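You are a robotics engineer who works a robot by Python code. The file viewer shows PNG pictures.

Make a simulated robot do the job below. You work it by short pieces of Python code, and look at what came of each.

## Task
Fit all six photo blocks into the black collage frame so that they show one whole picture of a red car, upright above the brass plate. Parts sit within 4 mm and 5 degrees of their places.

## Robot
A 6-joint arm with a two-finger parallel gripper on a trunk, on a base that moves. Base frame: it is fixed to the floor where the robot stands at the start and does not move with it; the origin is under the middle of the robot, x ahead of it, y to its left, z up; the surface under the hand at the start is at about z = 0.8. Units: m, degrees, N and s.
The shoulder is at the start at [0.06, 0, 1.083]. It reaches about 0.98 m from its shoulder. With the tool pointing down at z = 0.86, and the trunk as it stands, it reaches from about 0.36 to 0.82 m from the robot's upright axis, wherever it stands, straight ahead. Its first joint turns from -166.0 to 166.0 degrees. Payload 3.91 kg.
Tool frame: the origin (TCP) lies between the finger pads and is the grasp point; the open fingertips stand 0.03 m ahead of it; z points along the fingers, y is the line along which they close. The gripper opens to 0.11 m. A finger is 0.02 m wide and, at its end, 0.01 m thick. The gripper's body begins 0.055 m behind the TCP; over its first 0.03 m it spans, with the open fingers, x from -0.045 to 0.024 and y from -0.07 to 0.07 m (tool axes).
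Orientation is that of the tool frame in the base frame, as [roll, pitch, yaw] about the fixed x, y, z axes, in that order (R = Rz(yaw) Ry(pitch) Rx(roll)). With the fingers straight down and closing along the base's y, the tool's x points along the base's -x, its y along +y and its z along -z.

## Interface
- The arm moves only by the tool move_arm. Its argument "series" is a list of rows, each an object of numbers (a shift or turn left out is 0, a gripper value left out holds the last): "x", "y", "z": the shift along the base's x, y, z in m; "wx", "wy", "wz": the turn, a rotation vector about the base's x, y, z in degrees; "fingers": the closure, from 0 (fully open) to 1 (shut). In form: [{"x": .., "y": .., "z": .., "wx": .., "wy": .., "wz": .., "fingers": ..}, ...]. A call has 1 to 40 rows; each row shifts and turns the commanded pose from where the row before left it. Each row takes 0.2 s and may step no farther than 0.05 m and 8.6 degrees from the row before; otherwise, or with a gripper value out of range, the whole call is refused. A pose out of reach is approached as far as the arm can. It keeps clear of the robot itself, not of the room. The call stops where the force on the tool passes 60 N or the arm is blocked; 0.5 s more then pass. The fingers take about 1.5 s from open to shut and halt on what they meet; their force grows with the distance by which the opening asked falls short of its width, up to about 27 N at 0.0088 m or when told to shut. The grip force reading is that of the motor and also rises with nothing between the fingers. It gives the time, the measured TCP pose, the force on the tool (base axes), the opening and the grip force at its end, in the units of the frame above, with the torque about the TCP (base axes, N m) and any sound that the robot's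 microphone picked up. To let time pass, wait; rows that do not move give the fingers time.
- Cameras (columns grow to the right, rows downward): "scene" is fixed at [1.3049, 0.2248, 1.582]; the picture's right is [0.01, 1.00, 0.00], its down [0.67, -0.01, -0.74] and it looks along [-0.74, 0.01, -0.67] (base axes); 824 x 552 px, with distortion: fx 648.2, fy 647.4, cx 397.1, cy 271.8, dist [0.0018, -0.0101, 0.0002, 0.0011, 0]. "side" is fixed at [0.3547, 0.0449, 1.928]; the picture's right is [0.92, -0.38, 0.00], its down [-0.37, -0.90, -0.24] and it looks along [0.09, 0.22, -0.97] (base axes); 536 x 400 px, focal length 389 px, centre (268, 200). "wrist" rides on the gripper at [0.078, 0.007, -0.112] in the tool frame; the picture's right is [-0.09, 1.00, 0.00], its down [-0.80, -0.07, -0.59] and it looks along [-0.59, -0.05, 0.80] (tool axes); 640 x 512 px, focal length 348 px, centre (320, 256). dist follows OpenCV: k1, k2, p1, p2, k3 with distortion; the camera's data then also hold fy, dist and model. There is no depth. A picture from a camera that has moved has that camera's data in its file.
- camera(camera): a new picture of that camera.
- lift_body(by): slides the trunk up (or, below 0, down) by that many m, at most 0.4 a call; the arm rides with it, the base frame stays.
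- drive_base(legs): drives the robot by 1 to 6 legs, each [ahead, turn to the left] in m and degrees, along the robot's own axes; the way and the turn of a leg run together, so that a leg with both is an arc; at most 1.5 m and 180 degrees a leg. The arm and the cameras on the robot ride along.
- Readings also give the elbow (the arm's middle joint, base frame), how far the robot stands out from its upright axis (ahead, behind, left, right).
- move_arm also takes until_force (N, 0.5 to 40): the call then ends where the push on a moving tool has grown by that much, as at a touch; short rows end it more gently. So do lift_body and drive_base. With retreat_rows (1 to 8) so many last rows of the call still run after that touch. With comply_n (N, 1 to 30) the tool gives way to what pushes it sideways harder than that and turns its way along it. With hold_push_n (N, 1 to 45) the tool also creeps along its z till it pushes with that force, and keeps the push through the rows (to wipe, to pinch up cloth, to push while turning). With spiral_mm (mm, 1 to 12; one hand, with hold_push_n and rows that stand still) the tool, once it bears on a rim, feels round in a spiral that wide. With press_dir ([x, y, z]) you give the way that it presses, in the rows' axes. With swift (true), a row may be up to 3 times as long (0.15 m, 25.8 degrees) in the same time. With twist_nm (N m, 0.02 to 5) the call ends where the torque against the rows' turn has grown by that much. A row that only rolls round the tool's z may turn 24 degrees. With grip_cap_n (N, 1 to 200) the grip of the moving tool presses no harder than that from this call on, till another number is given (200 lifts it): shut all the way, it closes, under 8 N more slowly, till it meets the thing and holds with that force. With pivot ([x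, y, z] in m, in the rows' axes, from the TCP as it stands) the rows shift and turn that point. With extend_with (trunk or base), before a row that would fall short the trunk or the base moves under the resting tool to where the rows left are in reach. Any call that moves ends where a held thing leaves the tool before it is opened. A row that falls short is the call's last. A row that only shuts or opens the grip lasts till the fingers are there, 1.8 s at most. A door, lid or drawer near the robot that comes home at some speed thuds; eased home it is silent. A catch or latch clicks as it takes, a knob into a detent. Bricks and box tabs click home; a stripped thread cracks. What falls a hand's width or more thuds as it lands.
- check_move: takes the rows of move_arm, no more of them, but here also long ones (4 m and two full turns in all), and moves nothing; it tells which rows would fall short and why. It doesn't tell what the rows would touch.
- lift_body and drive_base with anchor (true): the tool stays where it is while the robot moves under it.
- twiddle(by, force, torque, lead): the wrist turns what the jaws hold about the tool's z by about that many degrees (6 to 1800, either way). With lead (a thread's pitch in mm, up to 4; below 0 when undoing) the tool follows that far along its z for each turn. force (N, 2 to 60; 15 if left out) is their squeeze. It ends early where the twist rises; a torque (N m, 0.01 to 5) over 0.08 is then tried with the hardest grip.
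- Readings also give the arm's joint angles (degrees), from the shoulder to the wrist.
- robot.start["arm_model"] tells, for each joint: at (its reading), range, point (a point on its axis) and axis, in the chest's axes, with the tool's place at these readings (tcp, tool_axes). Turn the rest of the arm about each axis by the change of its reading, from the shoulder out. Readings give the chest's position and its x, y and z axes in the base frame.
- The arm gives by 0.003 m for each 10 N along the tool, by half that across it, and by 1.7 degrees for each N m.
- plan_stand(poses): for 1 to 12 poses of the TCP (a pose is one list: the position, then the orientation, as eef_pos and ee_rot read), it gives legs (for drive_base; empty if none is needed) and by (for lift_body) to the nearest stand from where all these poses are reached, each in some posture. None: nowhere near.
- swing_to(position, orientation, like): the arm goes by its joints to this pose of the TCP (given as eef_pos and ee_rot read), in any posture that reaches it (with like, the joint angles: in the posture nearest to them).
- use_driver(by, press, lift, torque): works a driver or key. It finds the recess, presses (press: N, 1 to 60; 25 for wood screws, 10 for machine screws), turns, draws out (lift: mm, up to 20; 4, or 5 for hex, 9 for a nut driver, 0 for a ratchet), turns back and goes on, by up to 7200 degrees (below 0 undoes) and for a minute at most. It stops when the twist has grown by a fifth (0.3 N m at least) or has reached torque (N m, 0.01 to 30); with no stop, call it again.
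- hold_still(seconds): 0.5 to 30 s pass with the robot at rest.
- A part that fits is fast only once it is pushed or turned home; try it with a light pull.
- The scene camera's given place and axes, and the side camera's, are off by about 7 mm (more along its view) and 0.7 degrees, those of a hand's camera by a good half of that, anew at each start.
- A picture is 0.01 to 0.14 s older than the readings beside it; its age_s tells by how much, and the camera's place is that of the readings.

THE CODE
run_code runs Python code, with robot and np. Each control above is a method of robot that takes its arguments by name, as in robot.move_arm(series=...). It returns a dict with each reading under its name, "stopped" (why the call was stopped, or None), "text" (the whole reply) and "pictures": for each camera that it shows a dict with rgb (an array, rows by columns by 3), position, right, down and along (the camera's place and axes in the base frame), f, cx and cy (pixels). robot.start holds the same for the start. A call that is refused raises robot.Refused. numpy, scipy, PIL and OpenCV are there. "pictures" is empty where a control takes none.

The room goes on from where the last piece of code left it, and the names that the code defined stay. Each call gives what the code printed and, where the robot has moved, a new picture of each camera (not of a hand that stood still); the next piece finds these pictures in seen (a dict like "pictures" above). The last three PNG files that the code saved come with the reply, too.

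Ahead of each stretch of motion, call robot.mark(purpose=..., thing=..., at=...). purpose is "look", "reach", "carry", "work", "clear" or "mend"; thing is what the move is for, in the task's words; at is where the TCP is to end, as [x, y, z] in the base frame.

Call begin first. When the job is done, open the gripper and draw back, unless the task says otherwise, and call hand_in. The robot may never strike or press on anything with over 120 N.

Request:
begin()

```text
The code runs in /workdir/runs/start0.
clock: 0.0
eef_pos: [0.3349, 0.2722, 1.1087]
ee_rot: [179.9, 0.0, 179.9]
ft_force: [-0.3, -0.9, 0.5]
torque: [0.01, 0.0, 0.01]
width: 0.1099
finger_force: 0.1
joint angles: [-44.7, 2.5, 0.0, 120.3, 0.0, 57.2, 44.7]
elbow: [0.0982, 0.0372, 1.4825]
trunk travel left (down, up): [-0.508, 0.102]
robot x, y, heading: [0.0029, -0.0005, 0.1]
stands out: [0.392, 0.26, 0.342, 0.263]
chest position: [-0.0005, -0.0001, 1.0839]
chest axes: [[1.0, -0.0001, 0.0], [0.0001, 1.0, 0.0], [0.0, 0.0, 1.0]]
at 0 s; pictures: scene, wrist, side
```

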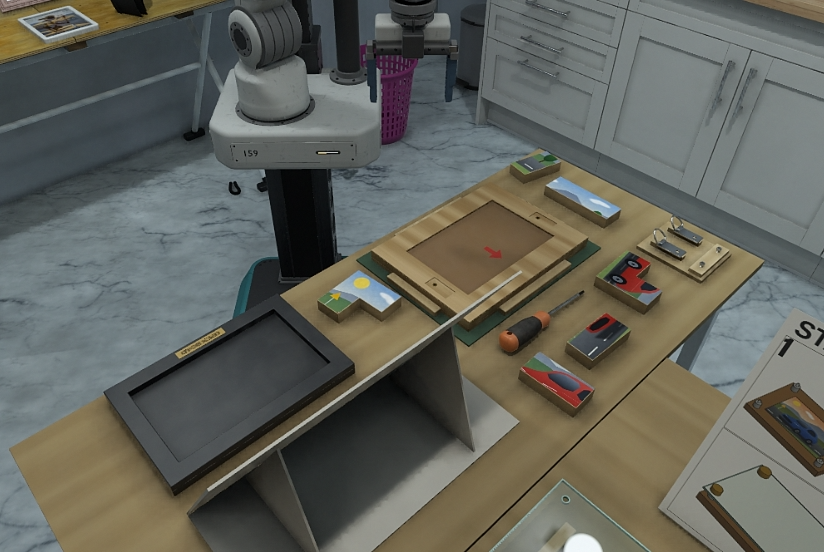

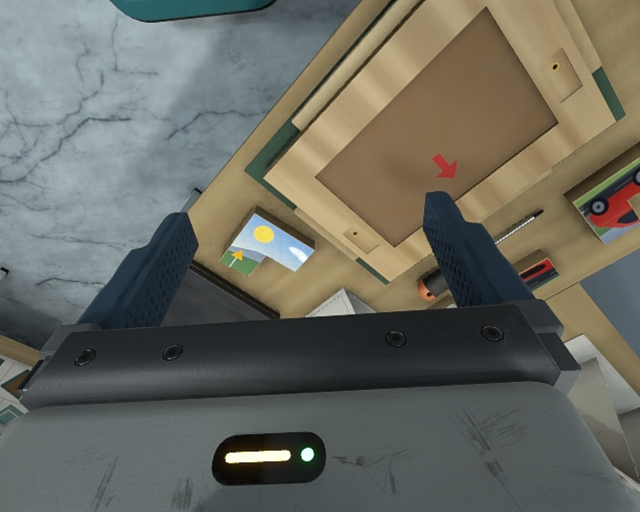

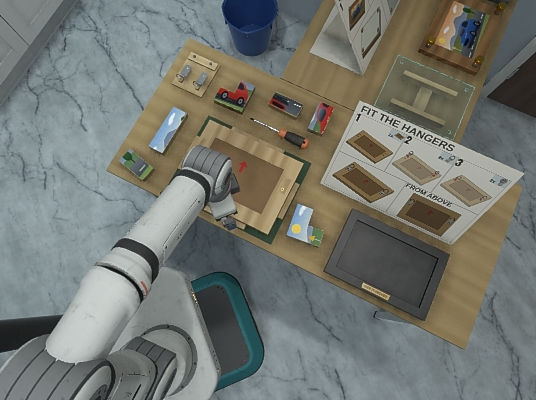

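```python
from PIL import Image
import cv2, os
print(os.getcwd())
S=robot.start
for k,v in S.items():
    if k!='pictures': print(k, v)
P=S['pictures']
for k,p in P.items():
    print(k,{a:(b if a!='rgb' else b.shape) for a,b in p.items()})
def crop(p,box,s,name):
    im=Image.fromarray(p['rgb'] if isinstance(p,dict) else p).crop(box)
    im=im.resize((int(im.width*s),int(im.height*s)),Image.BICUBIC); im.save(name)
crop(P['scene'],(480,130,780,430),4,'a.png')
crop(P['scene'],(80,240,440,520),3.5,'b.png')
crop(P['side'],(100,30,480,350),3.5,'c.png')
```

```text
/workdir/runs/start0
stopped None
text clock: 0.0
eef_pos: [0.3349, 0.2722, 1.1087]
ee_rot: [179.9, 0.0, 179.9]
ft_force: [-0.3, -0.9, 0.5]
torque: [0.01, 0.0, 0.01]
width: 0.1099
finger_force: 0.1
joint angles: [-44.7, 2.5, 0.0, 120.3, 0.0, 57.2, 44.7]
elbow: [0.0982, 0.0372, 1.4825]
trunk travel left (down, up): [-0.508, 0.102]
robot x, y, heading: [0.0029, -0.0005, 0.1]
stands out: [0.392, 0.26, 0.342, 0.263]
chest position: [-0.0005, -0.0001, 1.0839]
chest axes: [[1.0, -0.0001, 0.0], [0.0001, 1.0, 0.0], [0.0, 0.0, 1.0]]
clock 0.0
eef_pos [0.3349, 0.2722, 1.1087]
ee_rot [179.9, 0.0, 179.9]
ft_force [-0.3, -0.9, 0.5]
torque [0.01, 0.0, 0.01]
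width 0.1099
finger_force 0.1
joint angles [-44.7, 2.5, 0.0, 120.3, 0.0, 57.2, 44.7]
elbow [0.0982, 0.0372, 1.4825]
trunk travel left (down, up) [-0.508, 0.102]
robot x, y, heading [0.0029, -0.0005, 0.1]
stands out [0.392, 0.26, 0.342, 0.263]
chest position [-0.0005, -0.0001, 1.0839]
chest axes [[1.0, -0.0001, 0.0], [0.0001, 1.0, 0.0], [0.0, 0.0, 1.0]]
arm_model {'at': [-44.73, 2.48, 0.0, 120.27, 0.0, 57.25, 44.73], 'range': [[-164.0, 164.0], [-84.0, 118.0], [0.0, 0.0], [2.0, 147.0], [-164.0, 164.0], [-115.0, 115.0], [-172.0, 172.0]], 'point': [[0.06, 0.0, -0.1598], [0.06, -0.0001, 0.0002], [0.0636, 0.0036, 0.12], [0.0991, 0.0387, 0.3982], [0.1843, 0.1232, 0.3659], [0.3346, 0.2721, 0.2298], [0.3346, 0.2721, 0.1598]], 'axis': [[0.0, 0.0, -1.0], [-0.7038, 0.7104, 0.0], [0.0, 0.0, 0.0], [-0.7038, 0.7104, 0.0], [0.5975, 0.592, -0.5409], [-0.7038, 0.7104, 0.0], [0.0001, 0.0001, -1.0]], 'slides': [False, False, False, False, False, False, False], 'tcp': [0.3347, 0.2721, 0.0248], 'tool_axes': [[-1.0, 0.0, -0.0001], [0.0, 1.0, 0.0001], [0.0001, 0.0001, -1.0]]}
scene {'position': array([1.3049, 0.2248, 1.582 ]), 'right': array([0.0128, 0.9999, 0.    ]), 'down': array([ 0.6686, -0.0086, -0.7436]), 'along': array([-0.7435,  0.0095, -0.6687]), 'f': 648.2, 'cx': 397.1, 'cy': 271.8, 'fy': 647.4, 'dist': array([ 0.0018, -0.0101,  0.0002,  0.0011,  0.    ]), 'model': 'radial', 'age_s': 0.083, 'rgb': (552, 824, 3)}
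wrist {'position': array([0.2561, 0.2784, 1.22  ]), 'right': array([8.600e-02, 9.963e-01, 3.000e-04]), 'down': array([ 0.8012, -0.0694,  0.5944]), 'along': array([ 0.5923, -0.0508, -0.8041]), 'f': 347.6, 'cx': 320.0, 'cy': 256.0, 'age_s': 0.023, 'rgb': (512, 640, 3)}
side {'position': array([0.3547, 0.0449, 1.928 ]), 'right': array([ 0.9247, -0.3808,  0.    ]), 'down': array([-0.37  , -0.8984, -0.2365]), 'along': array([ 0.0901,  0.2187, -0.9716]), 'f': 389.3, 'cx': 268.0, 'cy': 200.0, 'age_s': 0.083, 'rgb': (400, 536, 3)}
at 0 s; pictures: a.png, b.png, c.png
```

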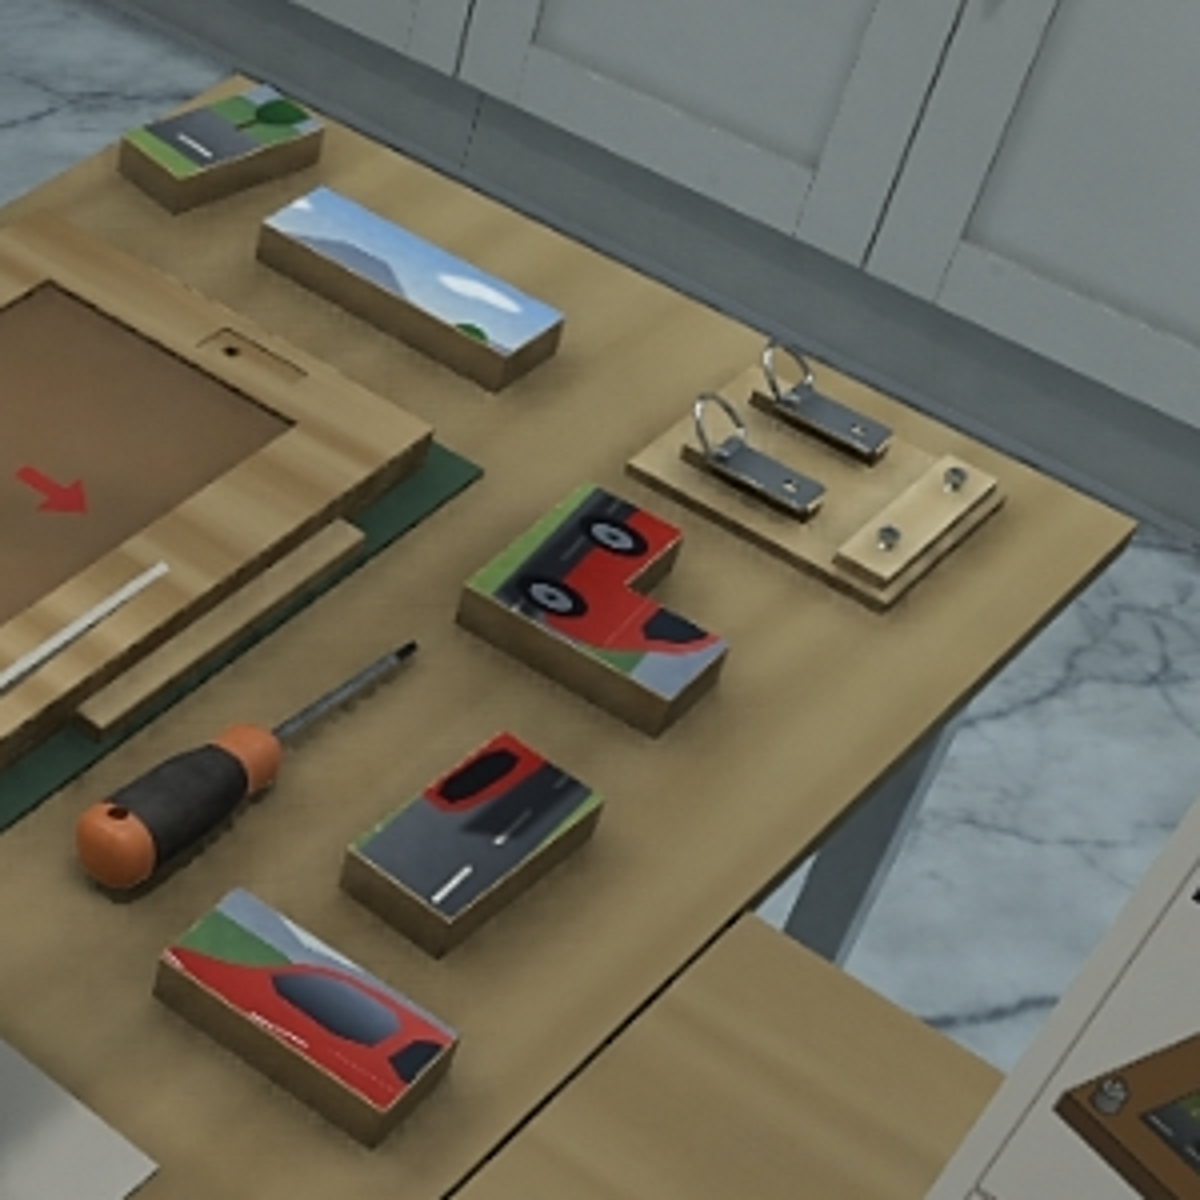

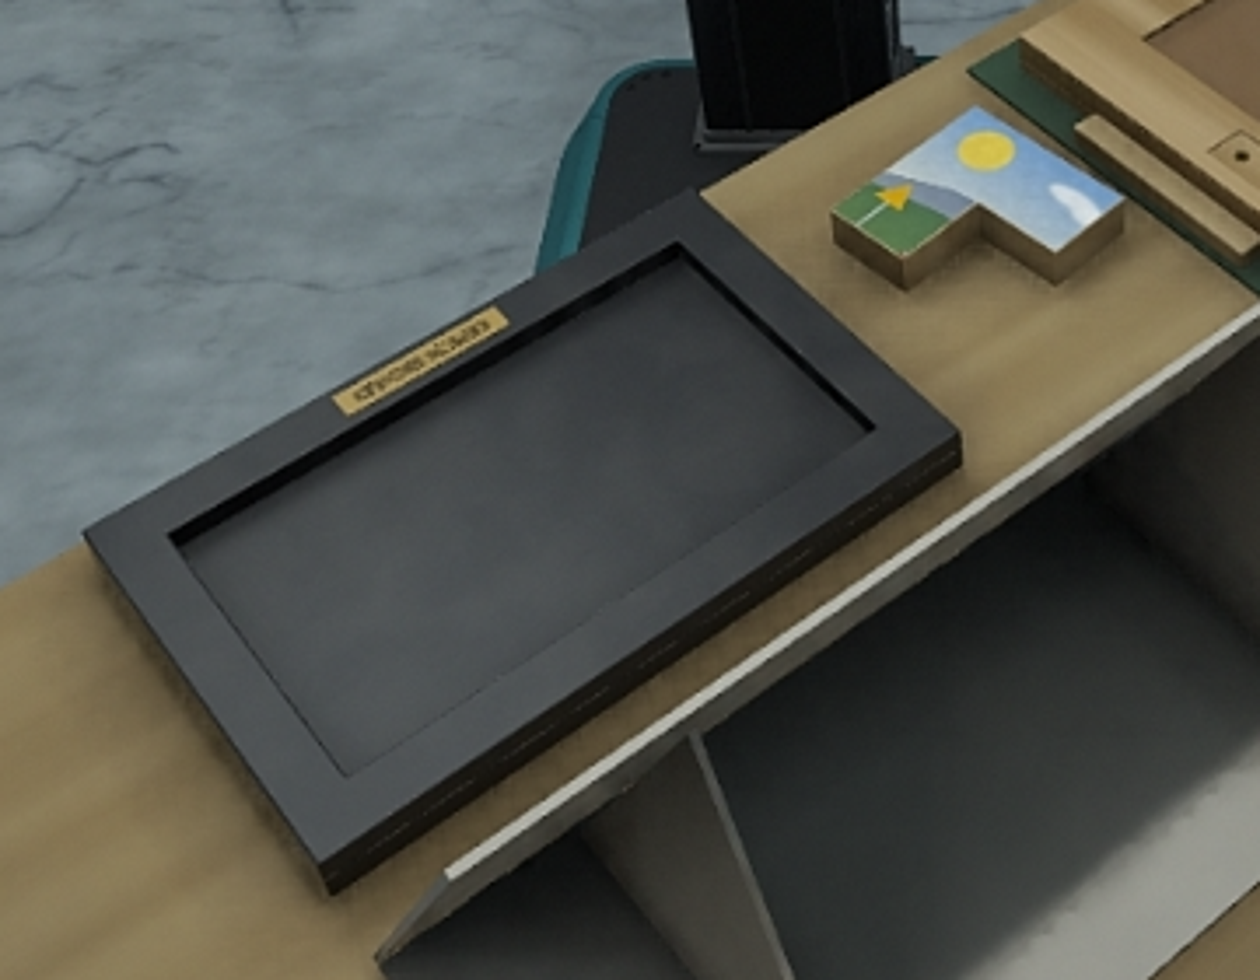

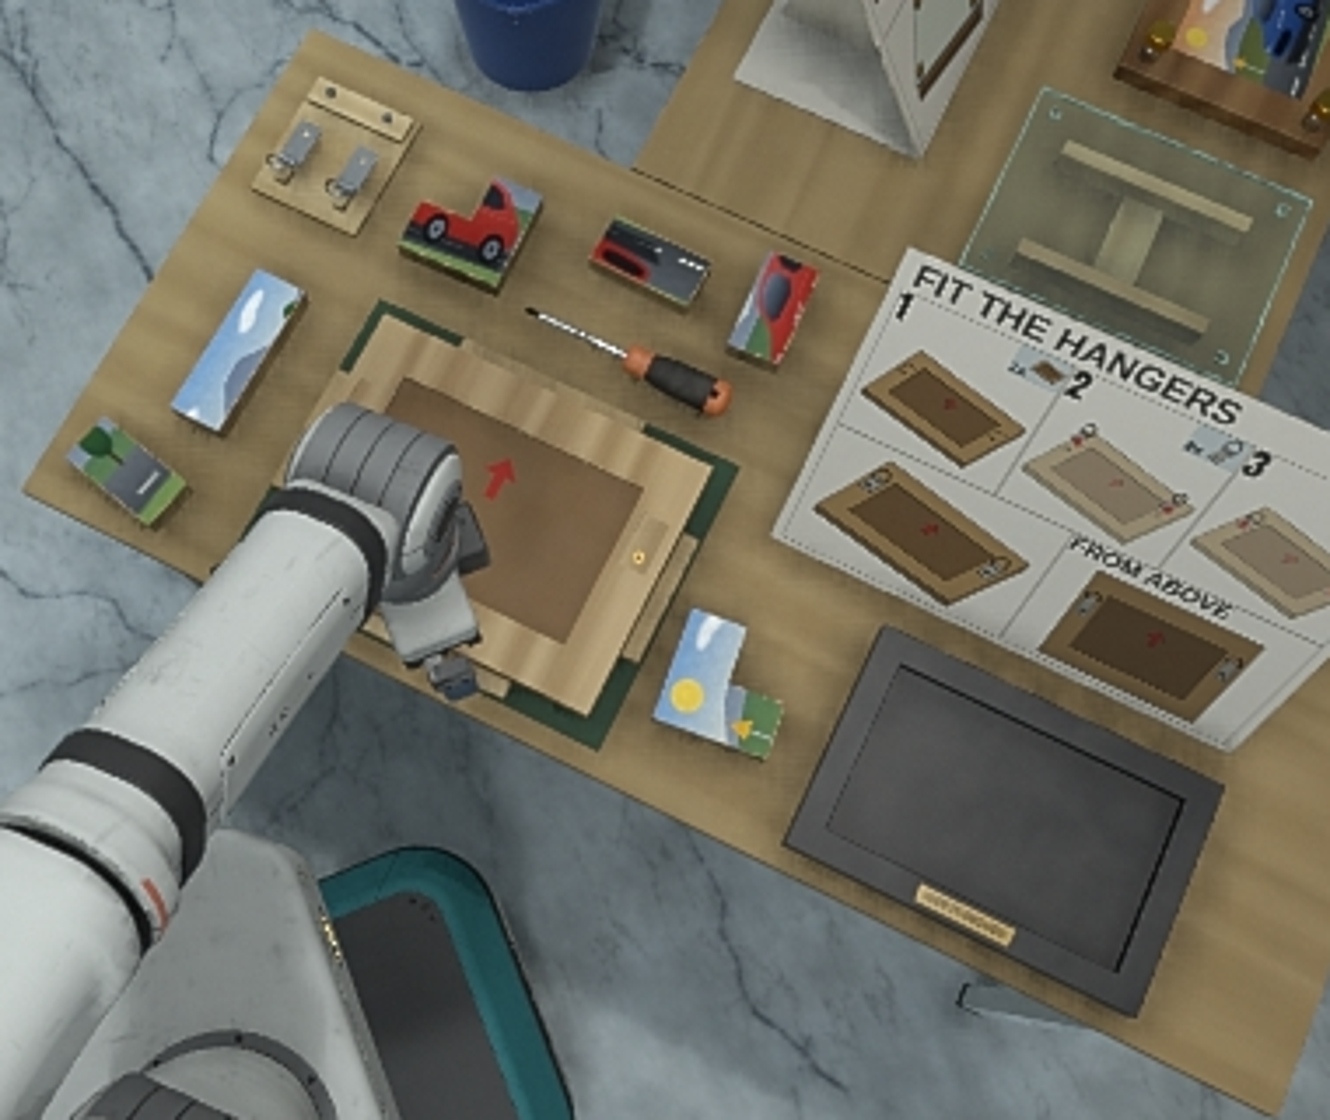

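```python
def Rcam(p): return np.array([p['right'],p['down'],p['along']],float)
def proj(p,X):
    X=np.asarray(X,float); c=(X-p['position'])@Rcam(p).T
    x=c[...,0]/c[...,2]; y=c[...,1]/c[...,2]
    if 'dist' in p:
        k1,k2,p1,p2,k3=p['dist']; r2=x*x+y*y; d=1+k1*r2+k2*r2**2+k3*r2**3
        x,y=x*d+2*p1*x*y+p2*(r2+2*x*x), y*d+p1*(r2+2*y*y)+2*p2*x*y
    return np.stack([p['f']*x+p['cx'],p.get('fy',p['f'])*y+p['cy']],-1)
def ray(p,uv):
    x=(uv[0]-p['cx'])/p['f']; y=(uv[1]-p['cy'])/p.get('fy',p['f'])
    if 'dist' in p:
        x,y=cv2.undistortPoints(np.array([[[x,y]]],float),np.eye(3),np.array(p['dist'],float))[0,0]
    d=np.array([x,y,1.])@Rcam(p); return d/np.linalg.norm(d)
def onz(p,uv,z):
    d=ray(p,uv); return p['position']+d*(z-p['position'][2])/d[2]
def tri(obs):
    A=np.zeros((3,3));b=np.zeros(3)
    for p,uv in obs:
        d=ray(p,uv);M=np.eye(3)-np.outer(d,d);A+=M;b+=M@p['position']
    X=np.linalg.solve(A,b); return X,[np.round(proj(p,X)-uv,1) for p,uv in obs]
def avg(cam,n=8):
    ims=[]
    for i in range(n):
        r=robot.camera(camera=cam); p=r['pictures'][cam]; ims.append(p['rgb'].astype(float))
    p=dict(p); p['rgb']=np.clip(np.mean(ims,0)+.5,0,255).astype(np.uint8); p['fl']=np.mean(ims,0); return p
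A0={c:avg(c) for c in ['scene','side','wrist']}
sc=lambda u,v,b,s:(b[0]+(u+.5)/s-.5,b[1]+(v+.5)/s-.5)
a=lambda u,v:sc(u,v,(480,130),4); b=lambda u,v:sc(u,v,(80,240),3.5); c=lambda u,v:sc(u,v,(100,30),3.5)
pairs={'fr_out1':(b(695,188),c(783,843)),'fr_out2':(b(83,532),c(1140,1016)),'fr_out3':(b(325,864),c(1224,787)),'fr_out4':(b(961,433),c(885,625)),
'fr_in1':(b(680,241),c(828,829)),'fr_in2':(b(166,537),c(1118,971)),'fr_in3':(b(347,777),c(1185,799)),'fr_in4':(b(876,429),c(901,665)),
'sun1':(b(976,105),c(653,716)),'sun2':(b(1125,201),c(694,608)),'tab':(a(1137,523),c(313,30)),'sky':(a(323,186),c(172,404)),'sky2':(a(565,317),c(258,268))}
for k,(u,v) in pairs.items():
    X,e=tri([(A0['scene'],u),(A0['side'],v)]); print(k,X.round(4),e)
```

```text
fr_out1 [0.5226 0.0418 0.8332] [array([ 3.2, -0.4]), array([1.1, 1.6])]
fr_out2 [ 0.7237 -0.183   0.8331] [array([ 4.5, -0.2]), array([1.8, 1.7])]
fr_out3 [ 0.8703 -0.0517  0.8268] [array([ 3.5, -0.4]), array([1.2, 1.1])]
fr_out4 [0.6732 0.1725 0.8308] [array([ 2.6, -0.5]), array([0.8, 1.1])]
fr_in1 [0.5598 0.0389 0.8347] [array([ 2.8, -0.3]), array([1. , 1.3])]
fr_in2 [ 0.7247 -0.1483  0.8308] [array([ 5.3, -0.3]), array([2., 2.])]
fr_in3 [ 0.836  -0.0495  0.8295] [array([ 4.6, -0.6]), array([1.6, 1.6])]
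fr_in4 [0.671  0.1366 0.8314] [array([ 3. , -0.5]), array([0.9, 1.3])]
sun1 [0.4665 0.1739 0.8351] [array([ 3. , -0.5]), array([1. , 1.6])]
sun2 [0.5329 0.2452 0.8323] [array([ 2.4, -0.5]), array([0.7, 1.2])]
tab [0.4267 0.8995 0.8125] [array([ 0.1, -0. ]), array([0., 0.])]
sky [0.192  0.5759 0.8422] [array([ 1.6, -0.6]), array([0.5, 1.1])]
sky2 [0.3004 0.6707 0.8381] [array([ 1.3, -0.5]), array([0.3, 0.8])]
at 0 s; pictures: none, as the robot has not moved
```

```python
def ortho(p,c,ang,w,h,z,res=0.001,interp=cv2.INTER_CUBIC):
    t=np.radians(ang); U=np.array([np.cos(t),np.sin(t),0]);V=np.array([-np.sin(t),np.cos(t),0])
    W=int(round(w/res));H=int(round(h/res))
    uu,vv=np.meshgrid((np.arange(W)-W/2)*res,(H/2-np.arange(H))*res)
    X=np.array([c[0],c[1],z])+uu[...,None]*U+vv[...,None]*V
    m=proj(p,X).astype(np.float32)
    return cv2.remap(p['rgb'],m[...,0],m[...,1],interp)
o1=ortho(A0['scene'],(0.5,0.35),-48,1.3,0.7,0.835); o2=ortho(A0['side'],(0.5,0.35),-48,1.3,0.7,0.835); o3=ortho(A0['wrist'],(0.5,0.35),-48,1.3,0.7,0.835)
Image.fromarray(o1).save('a.png');Image.fromarray(o2).save('b.png');Image.fromarray(o3).save('c.png')
```

```text
at 0 s; pictures: a.png, b.png, c.png
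```

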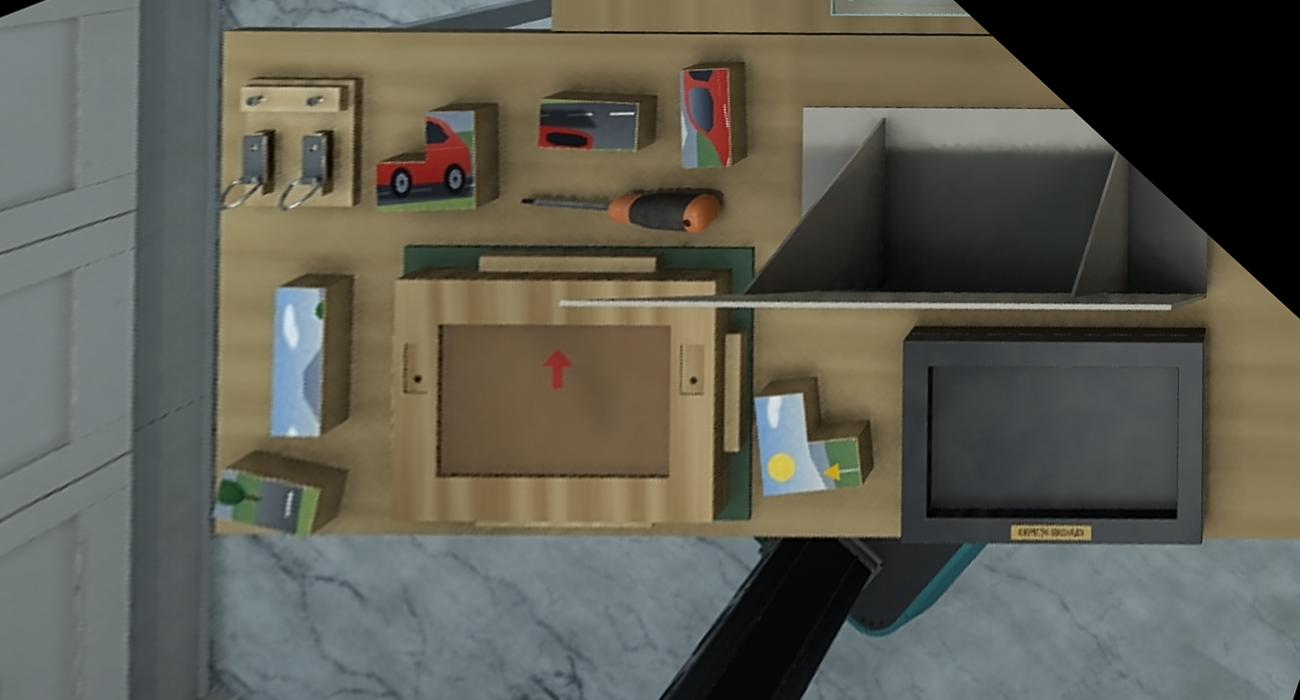

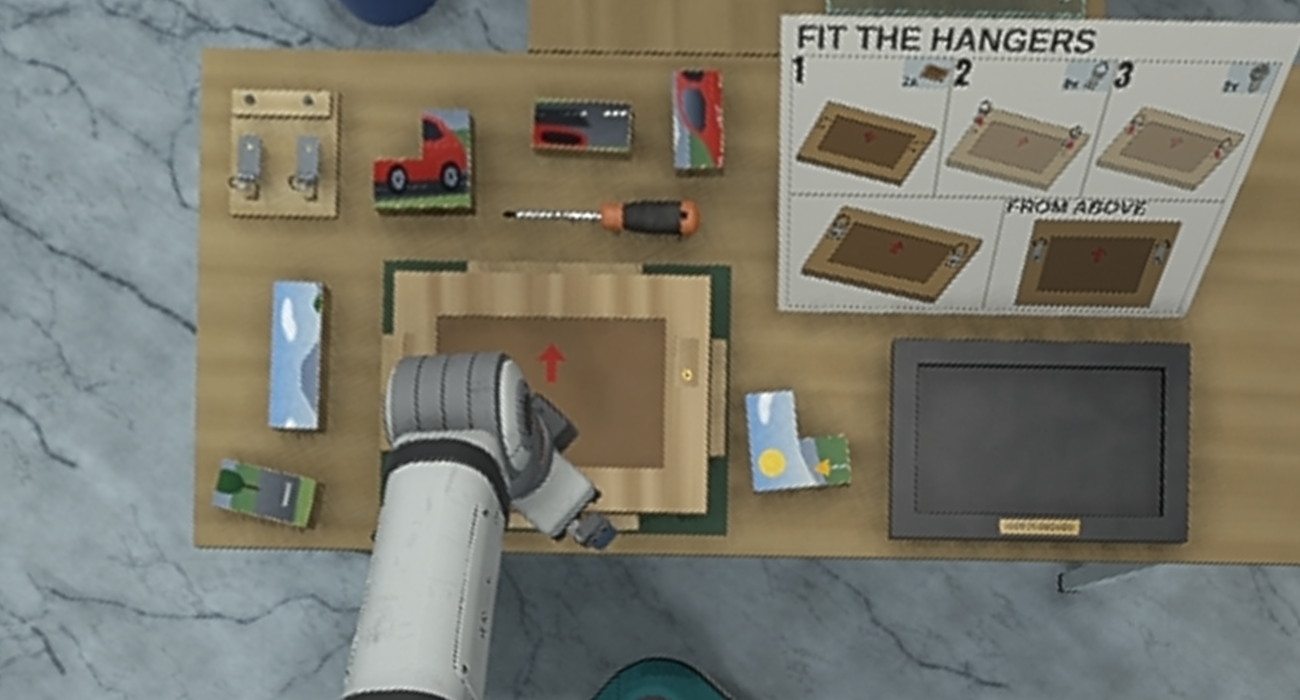

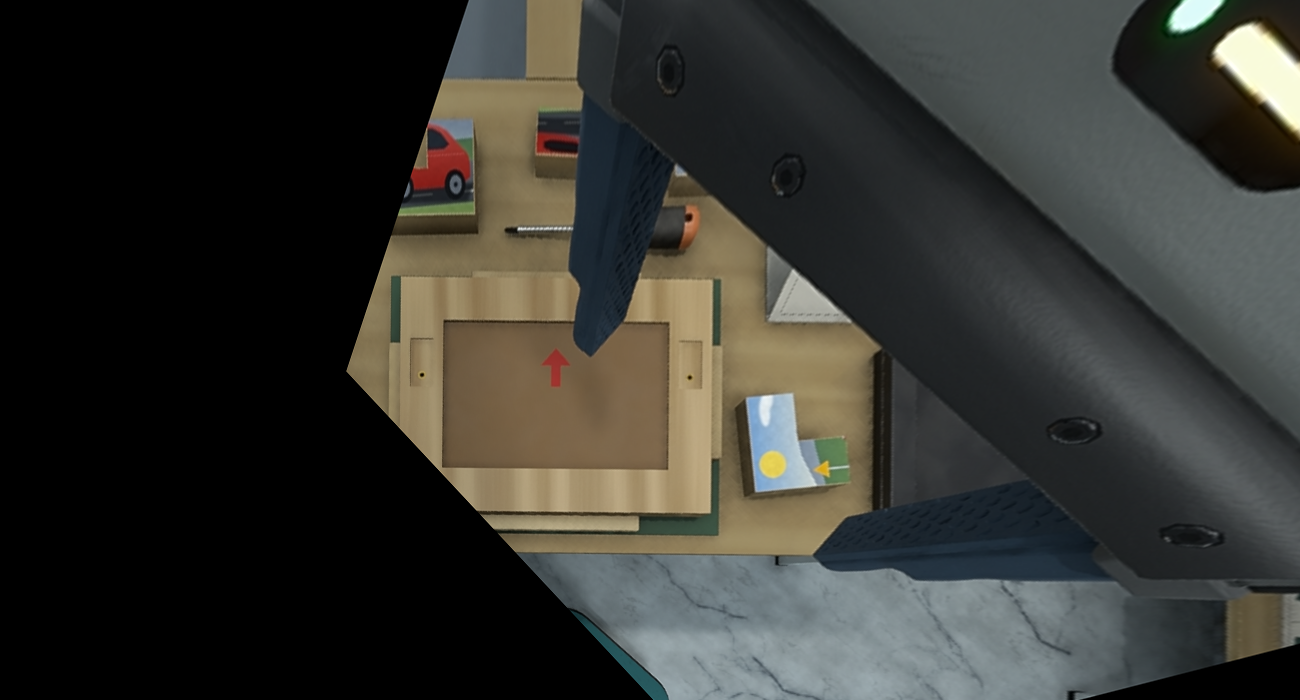

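```python
t=np.radians(-48);U=np.array([np.cos(t),np.sin(t)]);V=np.array([-np.sin(t),np.cos(t)])
def o2w(px,py): return np.array([0.5,0.35])+(px-650)*1e-3*U+(350-py)*1e-3*V
def w2uv(X): d=np.asarray(X)[:2]-np.array([0.5,0.35]); return np.array([d@U,d@V])
# bbox centres in scene ortho, angle of picture's right axis
G={'S':((809,441),-48+95,2,2,(0,0)),'K':((297,362),-48+89,3,1,(0,2)),'R':((267,502),-48+77,1,2,(1,4)),'B':((588,125),-48+179,2,1,(2,0)),'C':((426,161),-48+1,2,2,(1,2)),'T':((706,118),-48+91,2,1,(1,1))}
cells={'S':[(0,0),(0,1),(1,0)],'K':[(0,2),(0,3),(0,4)],'R':[(1,4),(2,4)],'B':[(2,0),(2,1)],'C':[(2,2),(2,3),(1,3)],'T':[(1,1),(1,2)]}
can=np.zeros((600,1000,3),np.uint8)
for k,(cc,an,w,h,(r0,c0)) in G.items():
    o=ortho(A0['scene'],o2w(*cc),an,w*.05,h*.05,0.835,0.00025)
    for r,c_ in cells[k]:
        can[r*200:r*200+200,c_*200:c_*200+200]=o[(r-r0)*200:(r-r0+1)*200,(c_-c0)*200:(c_-c0+1)*200]
Image.fromarray(can).save('a.png')
crop(A0['side'],(130,80,536,400),3,'b.png')
crop(A0['scene'],(190,0,480,330),3.5,'c.png')
for k,(u,v) in {'board_tl':((521,271.5),(359.5,100.5)),'board_tr':((208,489),(523.5,173)),'board_br':((188,513),(451,244))}.items():
    X,e=tri([(A0['scene'],u),(A0['side'],v)]); print(k,X.round(4),w2uv(X).round(3),e)
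```

```text
board_tl [0.7339 0.3812 1.0681] [0.133 0.195] [array([ 1.7, -0.5]), array([0.4, 0.8])]
board_tr [1.0096 0.0686 1.0646] [0.55 0.19] [array([ 5.5, -0.8]), array([1.7, 1.4])]
board_br [ 0.8973 -0.029   0.8098] [0.547 0.042] [array([ 4. , -0.6]), array([1.3, 1.2])]
at 0 s; pictures: a.png, b.png, c.png
```

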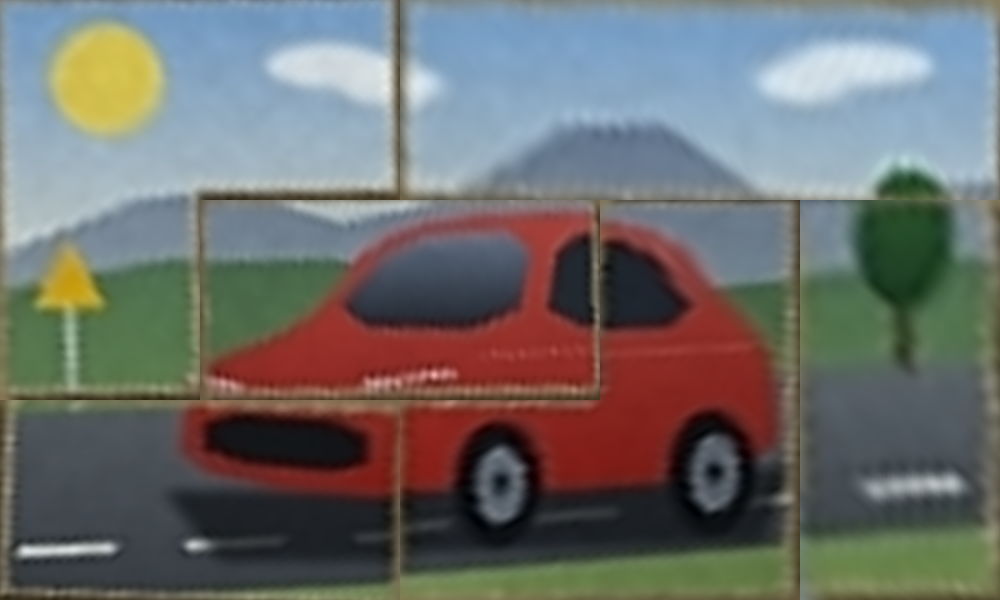

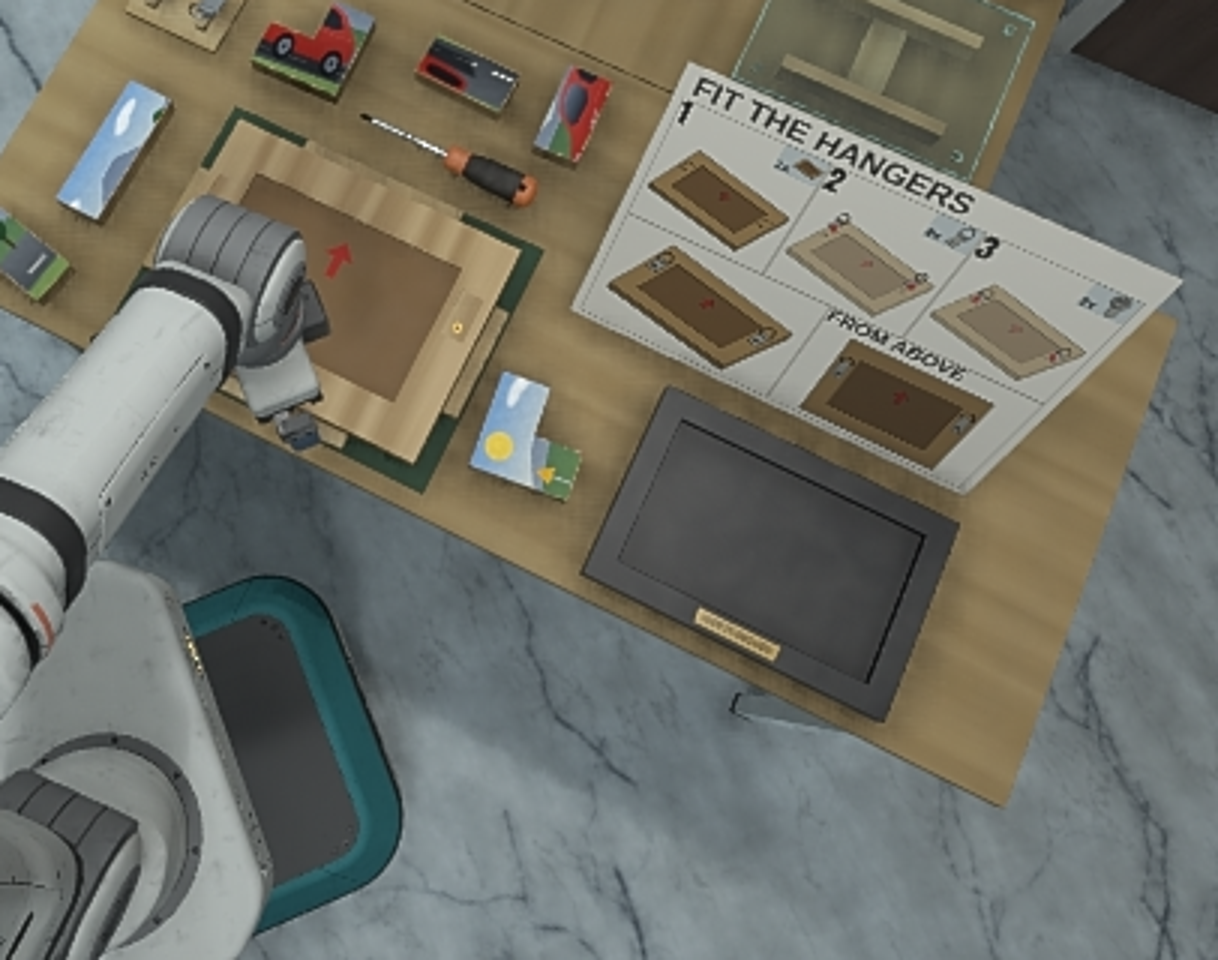

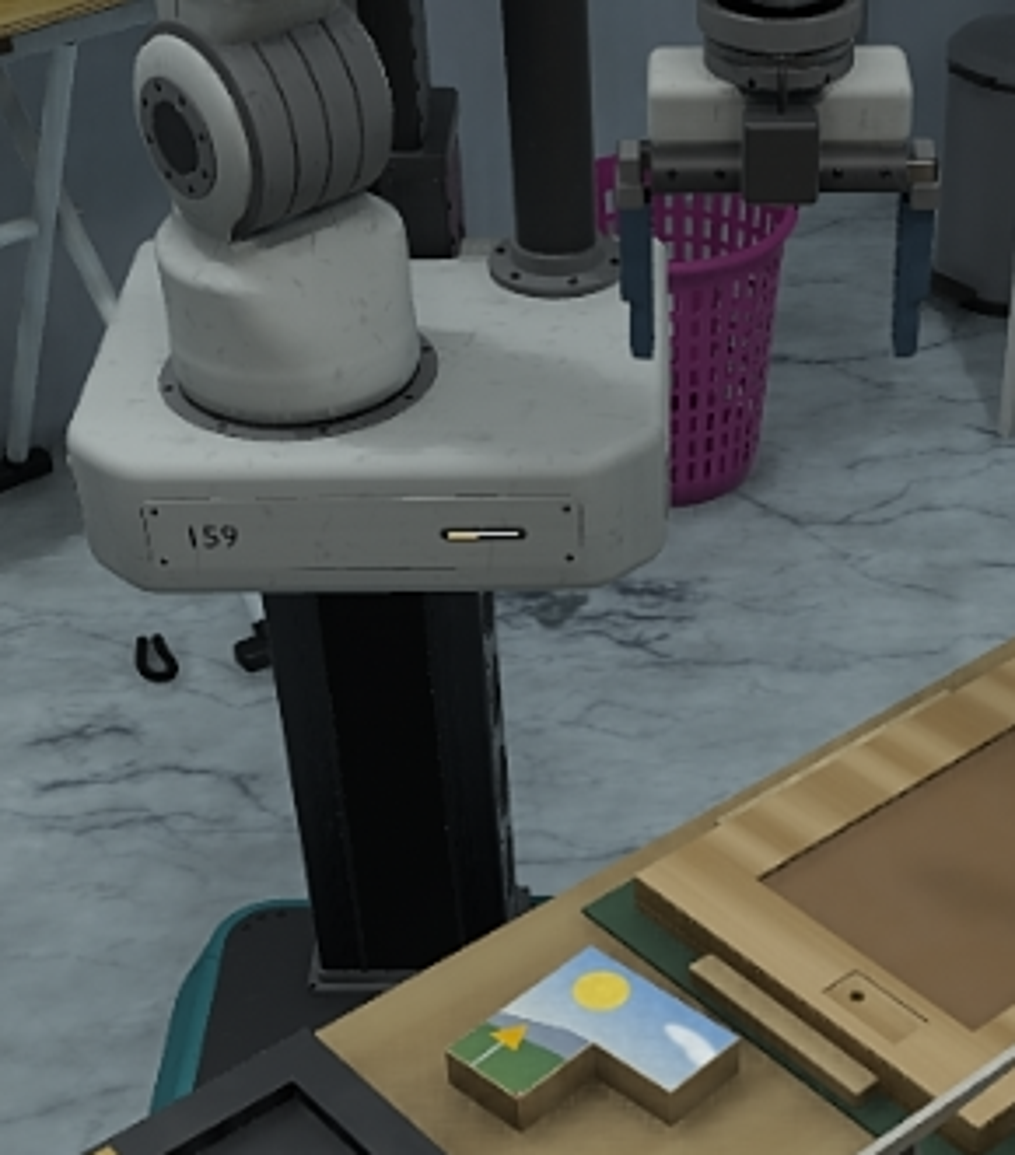

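```python
s2=lambda u,v:sc(u,v,(190,0),3.5); d2=lambda u,v:sc(u,v,(130,80),3)
X,e=tri([(A0['scene'],s2(483,534)),(A0['side'],d2(193,655))]);print('led',X,e)
for q in [(155,578),(95,562),(185,620),(268,885)]:
    X=onz(A0['side'],d2(*q),0.90);print('chest side',X.round(3),w2uv(X).round(3))
for q in [(590,470),(668,432),(660,240),(140,475),(70,435)]:
    X=onz(A0['scene'],s2(*q),0.92);print('chest scene',X.round(3),w2uv(X).round(3))
X=onz(A0['side'],d2(735,705),0);print('leg',X,w2uv(X))
for q in [(270,575),(320,600),(400,820)]:
    X=onz(A0['side'],d2(*q),0.25);print('base',X.round(3),w2uv(X).round(3))
def pose(xy,h,z=0.855): return [float(xy[0]),float(xy[1]),z,180,0,(h+360)%360-180]
picks={'S':(o2w(783,430),47),'K':(o2w(297,362),42),'R':(o2w(267,498),120),'B':(o2w(586,125),132),'C':(o2w(410,186),132),'T':(o2w(702,119),42)}
for k,(xy,h) in picks.items(): print(k,xy.round(3),[round(float(np.linalg.norm(xy-np.array([0.06+d,0]))),3) for d in (0,0.05,0.08,0.1,0.12)])
r=robot.plan_stand(poses=[pose(*v) for v in picks.values()]+[pose((0.77,-0.01),-48),pose((0.748,-0.097),42),pose((0.62,0.02),-48)])
print(r['text'])
```

```text
led [0.17602877 0.10500665 0.89232903] [array([ 2.5, -0.4]), array([1. , 1.7])]
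chest side [0.168 0.183 0.9  ] [-0.098 -0.358]
chest side [0.124 0.216 0.9  ] [-0.152 -0.369]
chest side [0.18 0.14 0.9 ] [-0.058 -0.379]
chest side [ 0.171 -0.085  0.9  ] [ 0.103 -0.536]
chest scene [0.155 0.162 0.92 ] [-0.091 -0.383]
chest scene [0.112 0.206 0.92 ] [-0.153 -0.385]
chest scene [-0.148  0.199  0.92 ] [-0.321 -0.583]
chest scene [ 0.157 -0.095  0.92 ] [ 0.101 -0.553]
chest scene [ 0.11  -0.144  0.92 ] [ 0.106 -0.62 ]
leg [ 0.78886793 -0.23331741  0.        ] [ 0.62677969 -0.17564483]
base [0.202 0.212 0.25 ] [-0.097 -0.314]
base [0.255 0.153 0.25 ] [-0.018 -0.314]
base [ 0.249 -0.159  0.25 ] [ 0.21  -0.527]
S [0.53  0.198] [0.509, 0.464, 0.437, 0.419, 0.402]
K [0.255 0.604] [0.635, 0.621, 0.615, 0.612, 0.609]
R [0.134 0.536] [0.541, 0.536, 0.536, 0.536, 0.538]
B [0.624 0.548] [0.787, 0.752, 0.731, 0.718, 0.706]
C [0.461 0.638] [0.754, 0.728, 0.714, 0.706, 0.697]
T [0.706 0.466] [0.797, 0.757, 0.733, 0.718, 0.703]
legs: [[0.0, 45.0], [0.2121, 0.0], [0.0, -45.0]]
by: 0.1
at 0 s; pictures: scene, wrist, side
```

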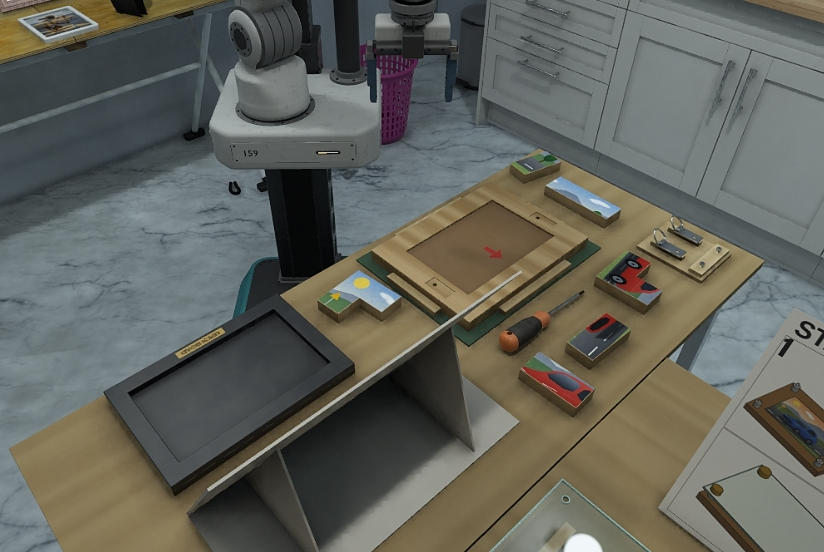

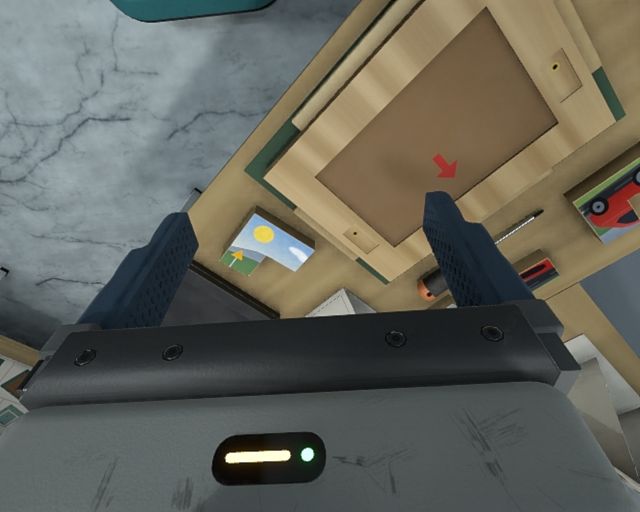

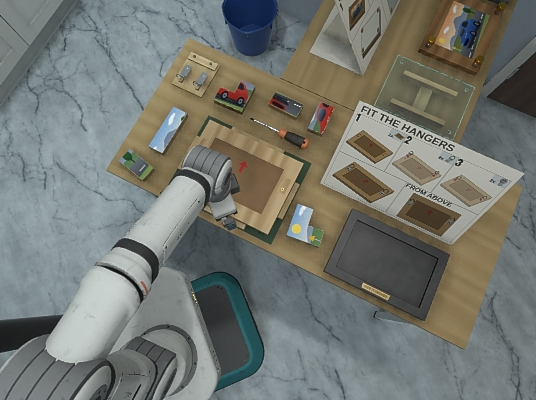

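```python
LOG=[]
def snap(name,cams=('wrist',),n=6):
    out={}
    for cm in cams:
        ims=[]
        for i in range(n):
            r=robot.camera(camera=cm); p=r['pictures'][cm]; ims.append(p['rgb'].astype(np.float32))
        p=dict(p); p['fl']=np.mean(ims,0); p['rgb']=np.clip(p['fl']+.5,0,255).astype(np.uint8); p['cam']=cm; p['name']=name; out[cm]=p
    SN[name]=out; return out
SN={}
for cm in A0: A0[cm]['cam']=cm; A0[cm]['name']='start'; A0[cm]['fl']=A0[cm]['fl'].astype(np.float32)
SN['start']=A0
r=robot.camera(camera='wrist'); print({k:v for k,v in r.items() if k!='pictures'})
robot.mark(purpose='reach',thing='photo block with the sun',at=[0.445,0.272,1.109])
r=robot.drive_base(legs=[[0.11,0]]); print(r['text']); LAST=r
o=snap('drv',('wrist','scene','side'))
print({k:v for k,v in o['wrist'].items() if k not in('rgb','fl')})
```

```text
{'stopped': None, 'text': 'taken', 'taken': ''}
clock: 1.7
eef_pos: [0.4443, 0.2718, 1.1061]
ee_rot: [179.9, 0.0, 179.9]
ft_force: [-0.5, -0.3, 0.4]
torque: [0.0, 0.03, 0.03]
width: 0.1099
finger_force: 0.1
joint angles: [-44.7, 2.5, 0.0, 120.3, 0.0, 57.3, 44.7]
elbow: [0.2083, 0.0427, 1.4815]
trunk travel left (down, up): [-0.508, 0.102]
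robot x, y, heading: [0.1105, -0.0012, -0.0]
stands out: [0.392, 0.26, 0.342, 0.263]
chest position: [0.1091, 0.0008, 1.0826]
chest axes: [[1.0, -0.0001, 0.0003], [0.0001, 1.0, 0.0], [-0.0003, 0.0, 1.0]]
{'position': array([0.3661, 0.2781, 1.22  ]), 'right': array([8.810e-02, 9.961e-01, 2.000e-04]), 'down': array([ 0.8016, -0.071 ,  0.5937]), 'along': array([ 0.5914, -0.0521, -0.8048]), 'f': 347.6, 'cx': 320.0, 'cy': 256.0, 'age_s': 0.029, 'cam': 'wrist', 'name': 'drv'}
at 2 s; pictures: scene, wrist, side
```

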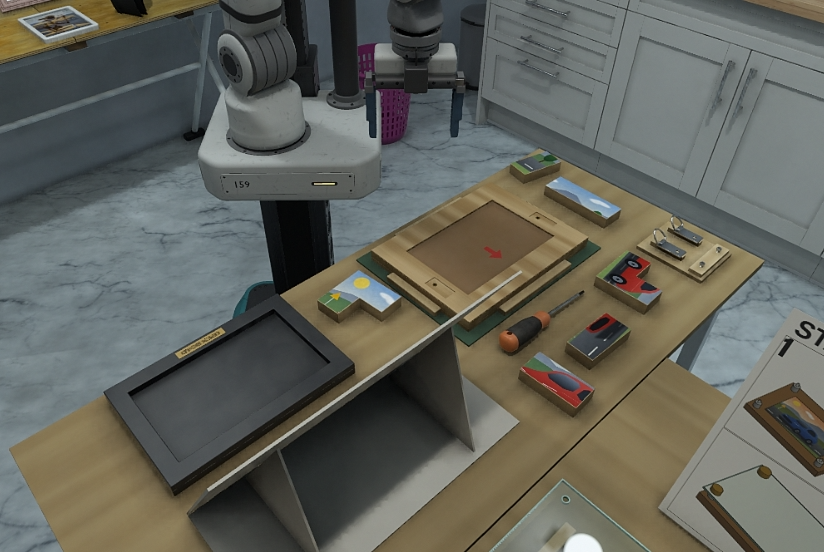

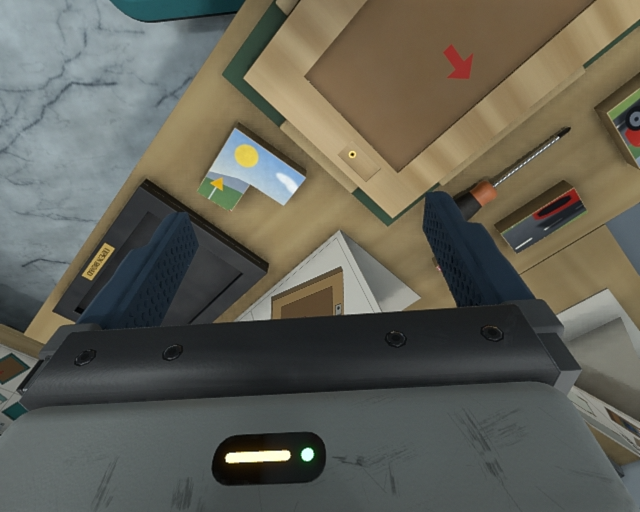

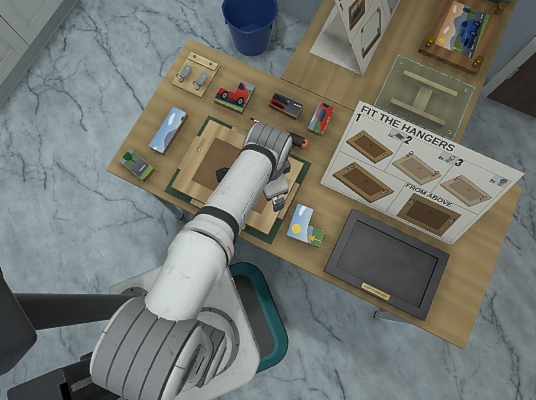

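```python
from scipy.spatial.transform import Rotation as Rot
from scipy.ndimage import gaussian_filter1d, map_coordinates, gaussian_filter
CMD=np.array([0.4444,0.2718,1.108,0.0])  # x,y,z,heading
def plan(wps,vmax=0.04,wmax=7.5,smooth=0.0,start=None):
    pts=np.array([CMD if start is None else start]+[np.array(w,float) for w in wps])
    d=np.diff(pts,axis=0); L=np.maximum(np.linalg.norm(d[:,:3],axis=1)/vmax,np.abs(d[:,3])/wmax)+1e-9
    s=np.r_[0,np.cumsum(L)]; N=2000; ss=np.linspace(0,s[-1],N)
    Q=np.stack([np.interp(ss,s,pts[:,i]) for i in range(4)],1)
    if smooth>0 and len(wps)>1:
        E=np.vstack([2*Q[0]-Q[:0:-1],Q,2*Q[-1]-Q[-2::-1]]); Q=gaussian_filter1d(E,smooth/s[-1]*N,axis=0)[N-1:2*N-1]
        Q[0]=pts[0];Q[-1]=pts[-1]
    n=1
    while True:
        v=np.minimum(1,np.minimum((np.arange(n)+.7)/2.7,(n-np.arange(n)-.5)/3.))
        if v.sum()>=s[-1]: break
        n+=1
    tt=np.r_[0,np.cumsum(v)]/v.sum()*s[-1]
    return np.stack([np.interp(tt,ss,Q[:,i]) for i in range(4)],1)
def rows_of(Q,f=None,f_at=0):
    R=[dict(x=float(d[0]),y=float(d[1]),z=float(d[2]),wz=float(d[3])) for d in np.diff(Q,axis=0)]
    if f is not None: R[min(f_at,len(R)-1)]['fingers']=float(f)
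    return R
def brief(r): print({k:r.get(k) for k in ('stopped','clock','eef_pos','ee_rot','ft_force','torque','width','finger_force','joint angles','trunk travel left (down, up)')},[l for l in r['text'].split('\n') if 'sound' in l.lower() or 'heard' in l.lower() or 'mean' in l.lower() or 'short' in l.lower()])
def go(wps,f=None,f_at=0,vmax=0.04,wmax=7.5,smooth=0.0,extra=[],**kw):
    global CMD,LAST
    Q=plan(wps,vmax,wmax,smooth); R=rows_of(Q,f,f_at)+list(extra)
    assert len(R)<=40,len(R)
    r=robot.move_arm(series=R,**kw); LAST=r; CMD=Q[-1].copy(); LOG.append((CMD.copy(),{k:v for k,v in r.items() if k!='pictures'}))
    print('cmd',CMD.round(4),len(R),'rows'); brief(r); return r
def fw(w): return 1-w/0.11
def shot(name,cams=('wrist',)):
    o=snap(name,cams)
    if 'wrist' in o:
        p=o['wrist']; p['cmd']=CMD.copy(); p['read']={k:LAST[k] for k in ('eef_pos','ee_rot','width')}
        Rt=Rtool(CMD[3]); print('cam in cmd tool',(Rt.T@(p['position']-CMD[:3])).round(4),'rot',Rot.from_matrix(Rt.T@Rcam(p).T@RC0.T).as_rotvec(degrees=True).round(2))
    return o
def Rtool(h): return Rot.from_euler('xyz',[180,0,180+h],degrees=True).as_matrix()
RC0=Rot.from_matrix(Rtool(0).T@Rcam(A0['wrist']).T).as_matrix()
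SN['start']['wrist']['cmd']=np.array([0.3347,0.2721,1.108,0]); SN['drv']['wrist']['cmd']=CMD.copy()
g=o2w(773.5,429); print(g)
tgt=[g[0],g[1],0.925,47.5]
print(robot.check_move(series=rows_of(plan([tgt])))['text'])
robot.mark(purpose='reach',thing='photo block with the sun',at=[g[0],g[1],0.855])
go([tgt],f=fw(0.075)); o=shot('S_hov',('wrist','scene','side'))
```

```text
[0.52392919 0.2053603 ]
every row is in reach
cmd [ 0.5239  0.2054  0.925  47.5   ] 9 rows
{'stopped': None, 'clock': 3.9, 'eef_pos': [0.5242, 0.2043, 0.9239], 'ee_rot': [179.9, 0.0, -132.5], 'ft_force': [-0.6, -0.5, 0.9], 'torque': [0.02, 0.01, -0.02], 'width': 0.075, 'finger_force': 0.1, 'joint angles': [-30.0, 23.7, 0.0, 127.1, 0.3, 29.2, -17.8], 'trunk travel left (down, up)': [-0.508, 0.102]} []
cam in cmd tool [ 0.0787  0.0067 -0.1115] rot [-0.09  0.    0.07]
at 4 s; pictures: scene, wrist, side
```

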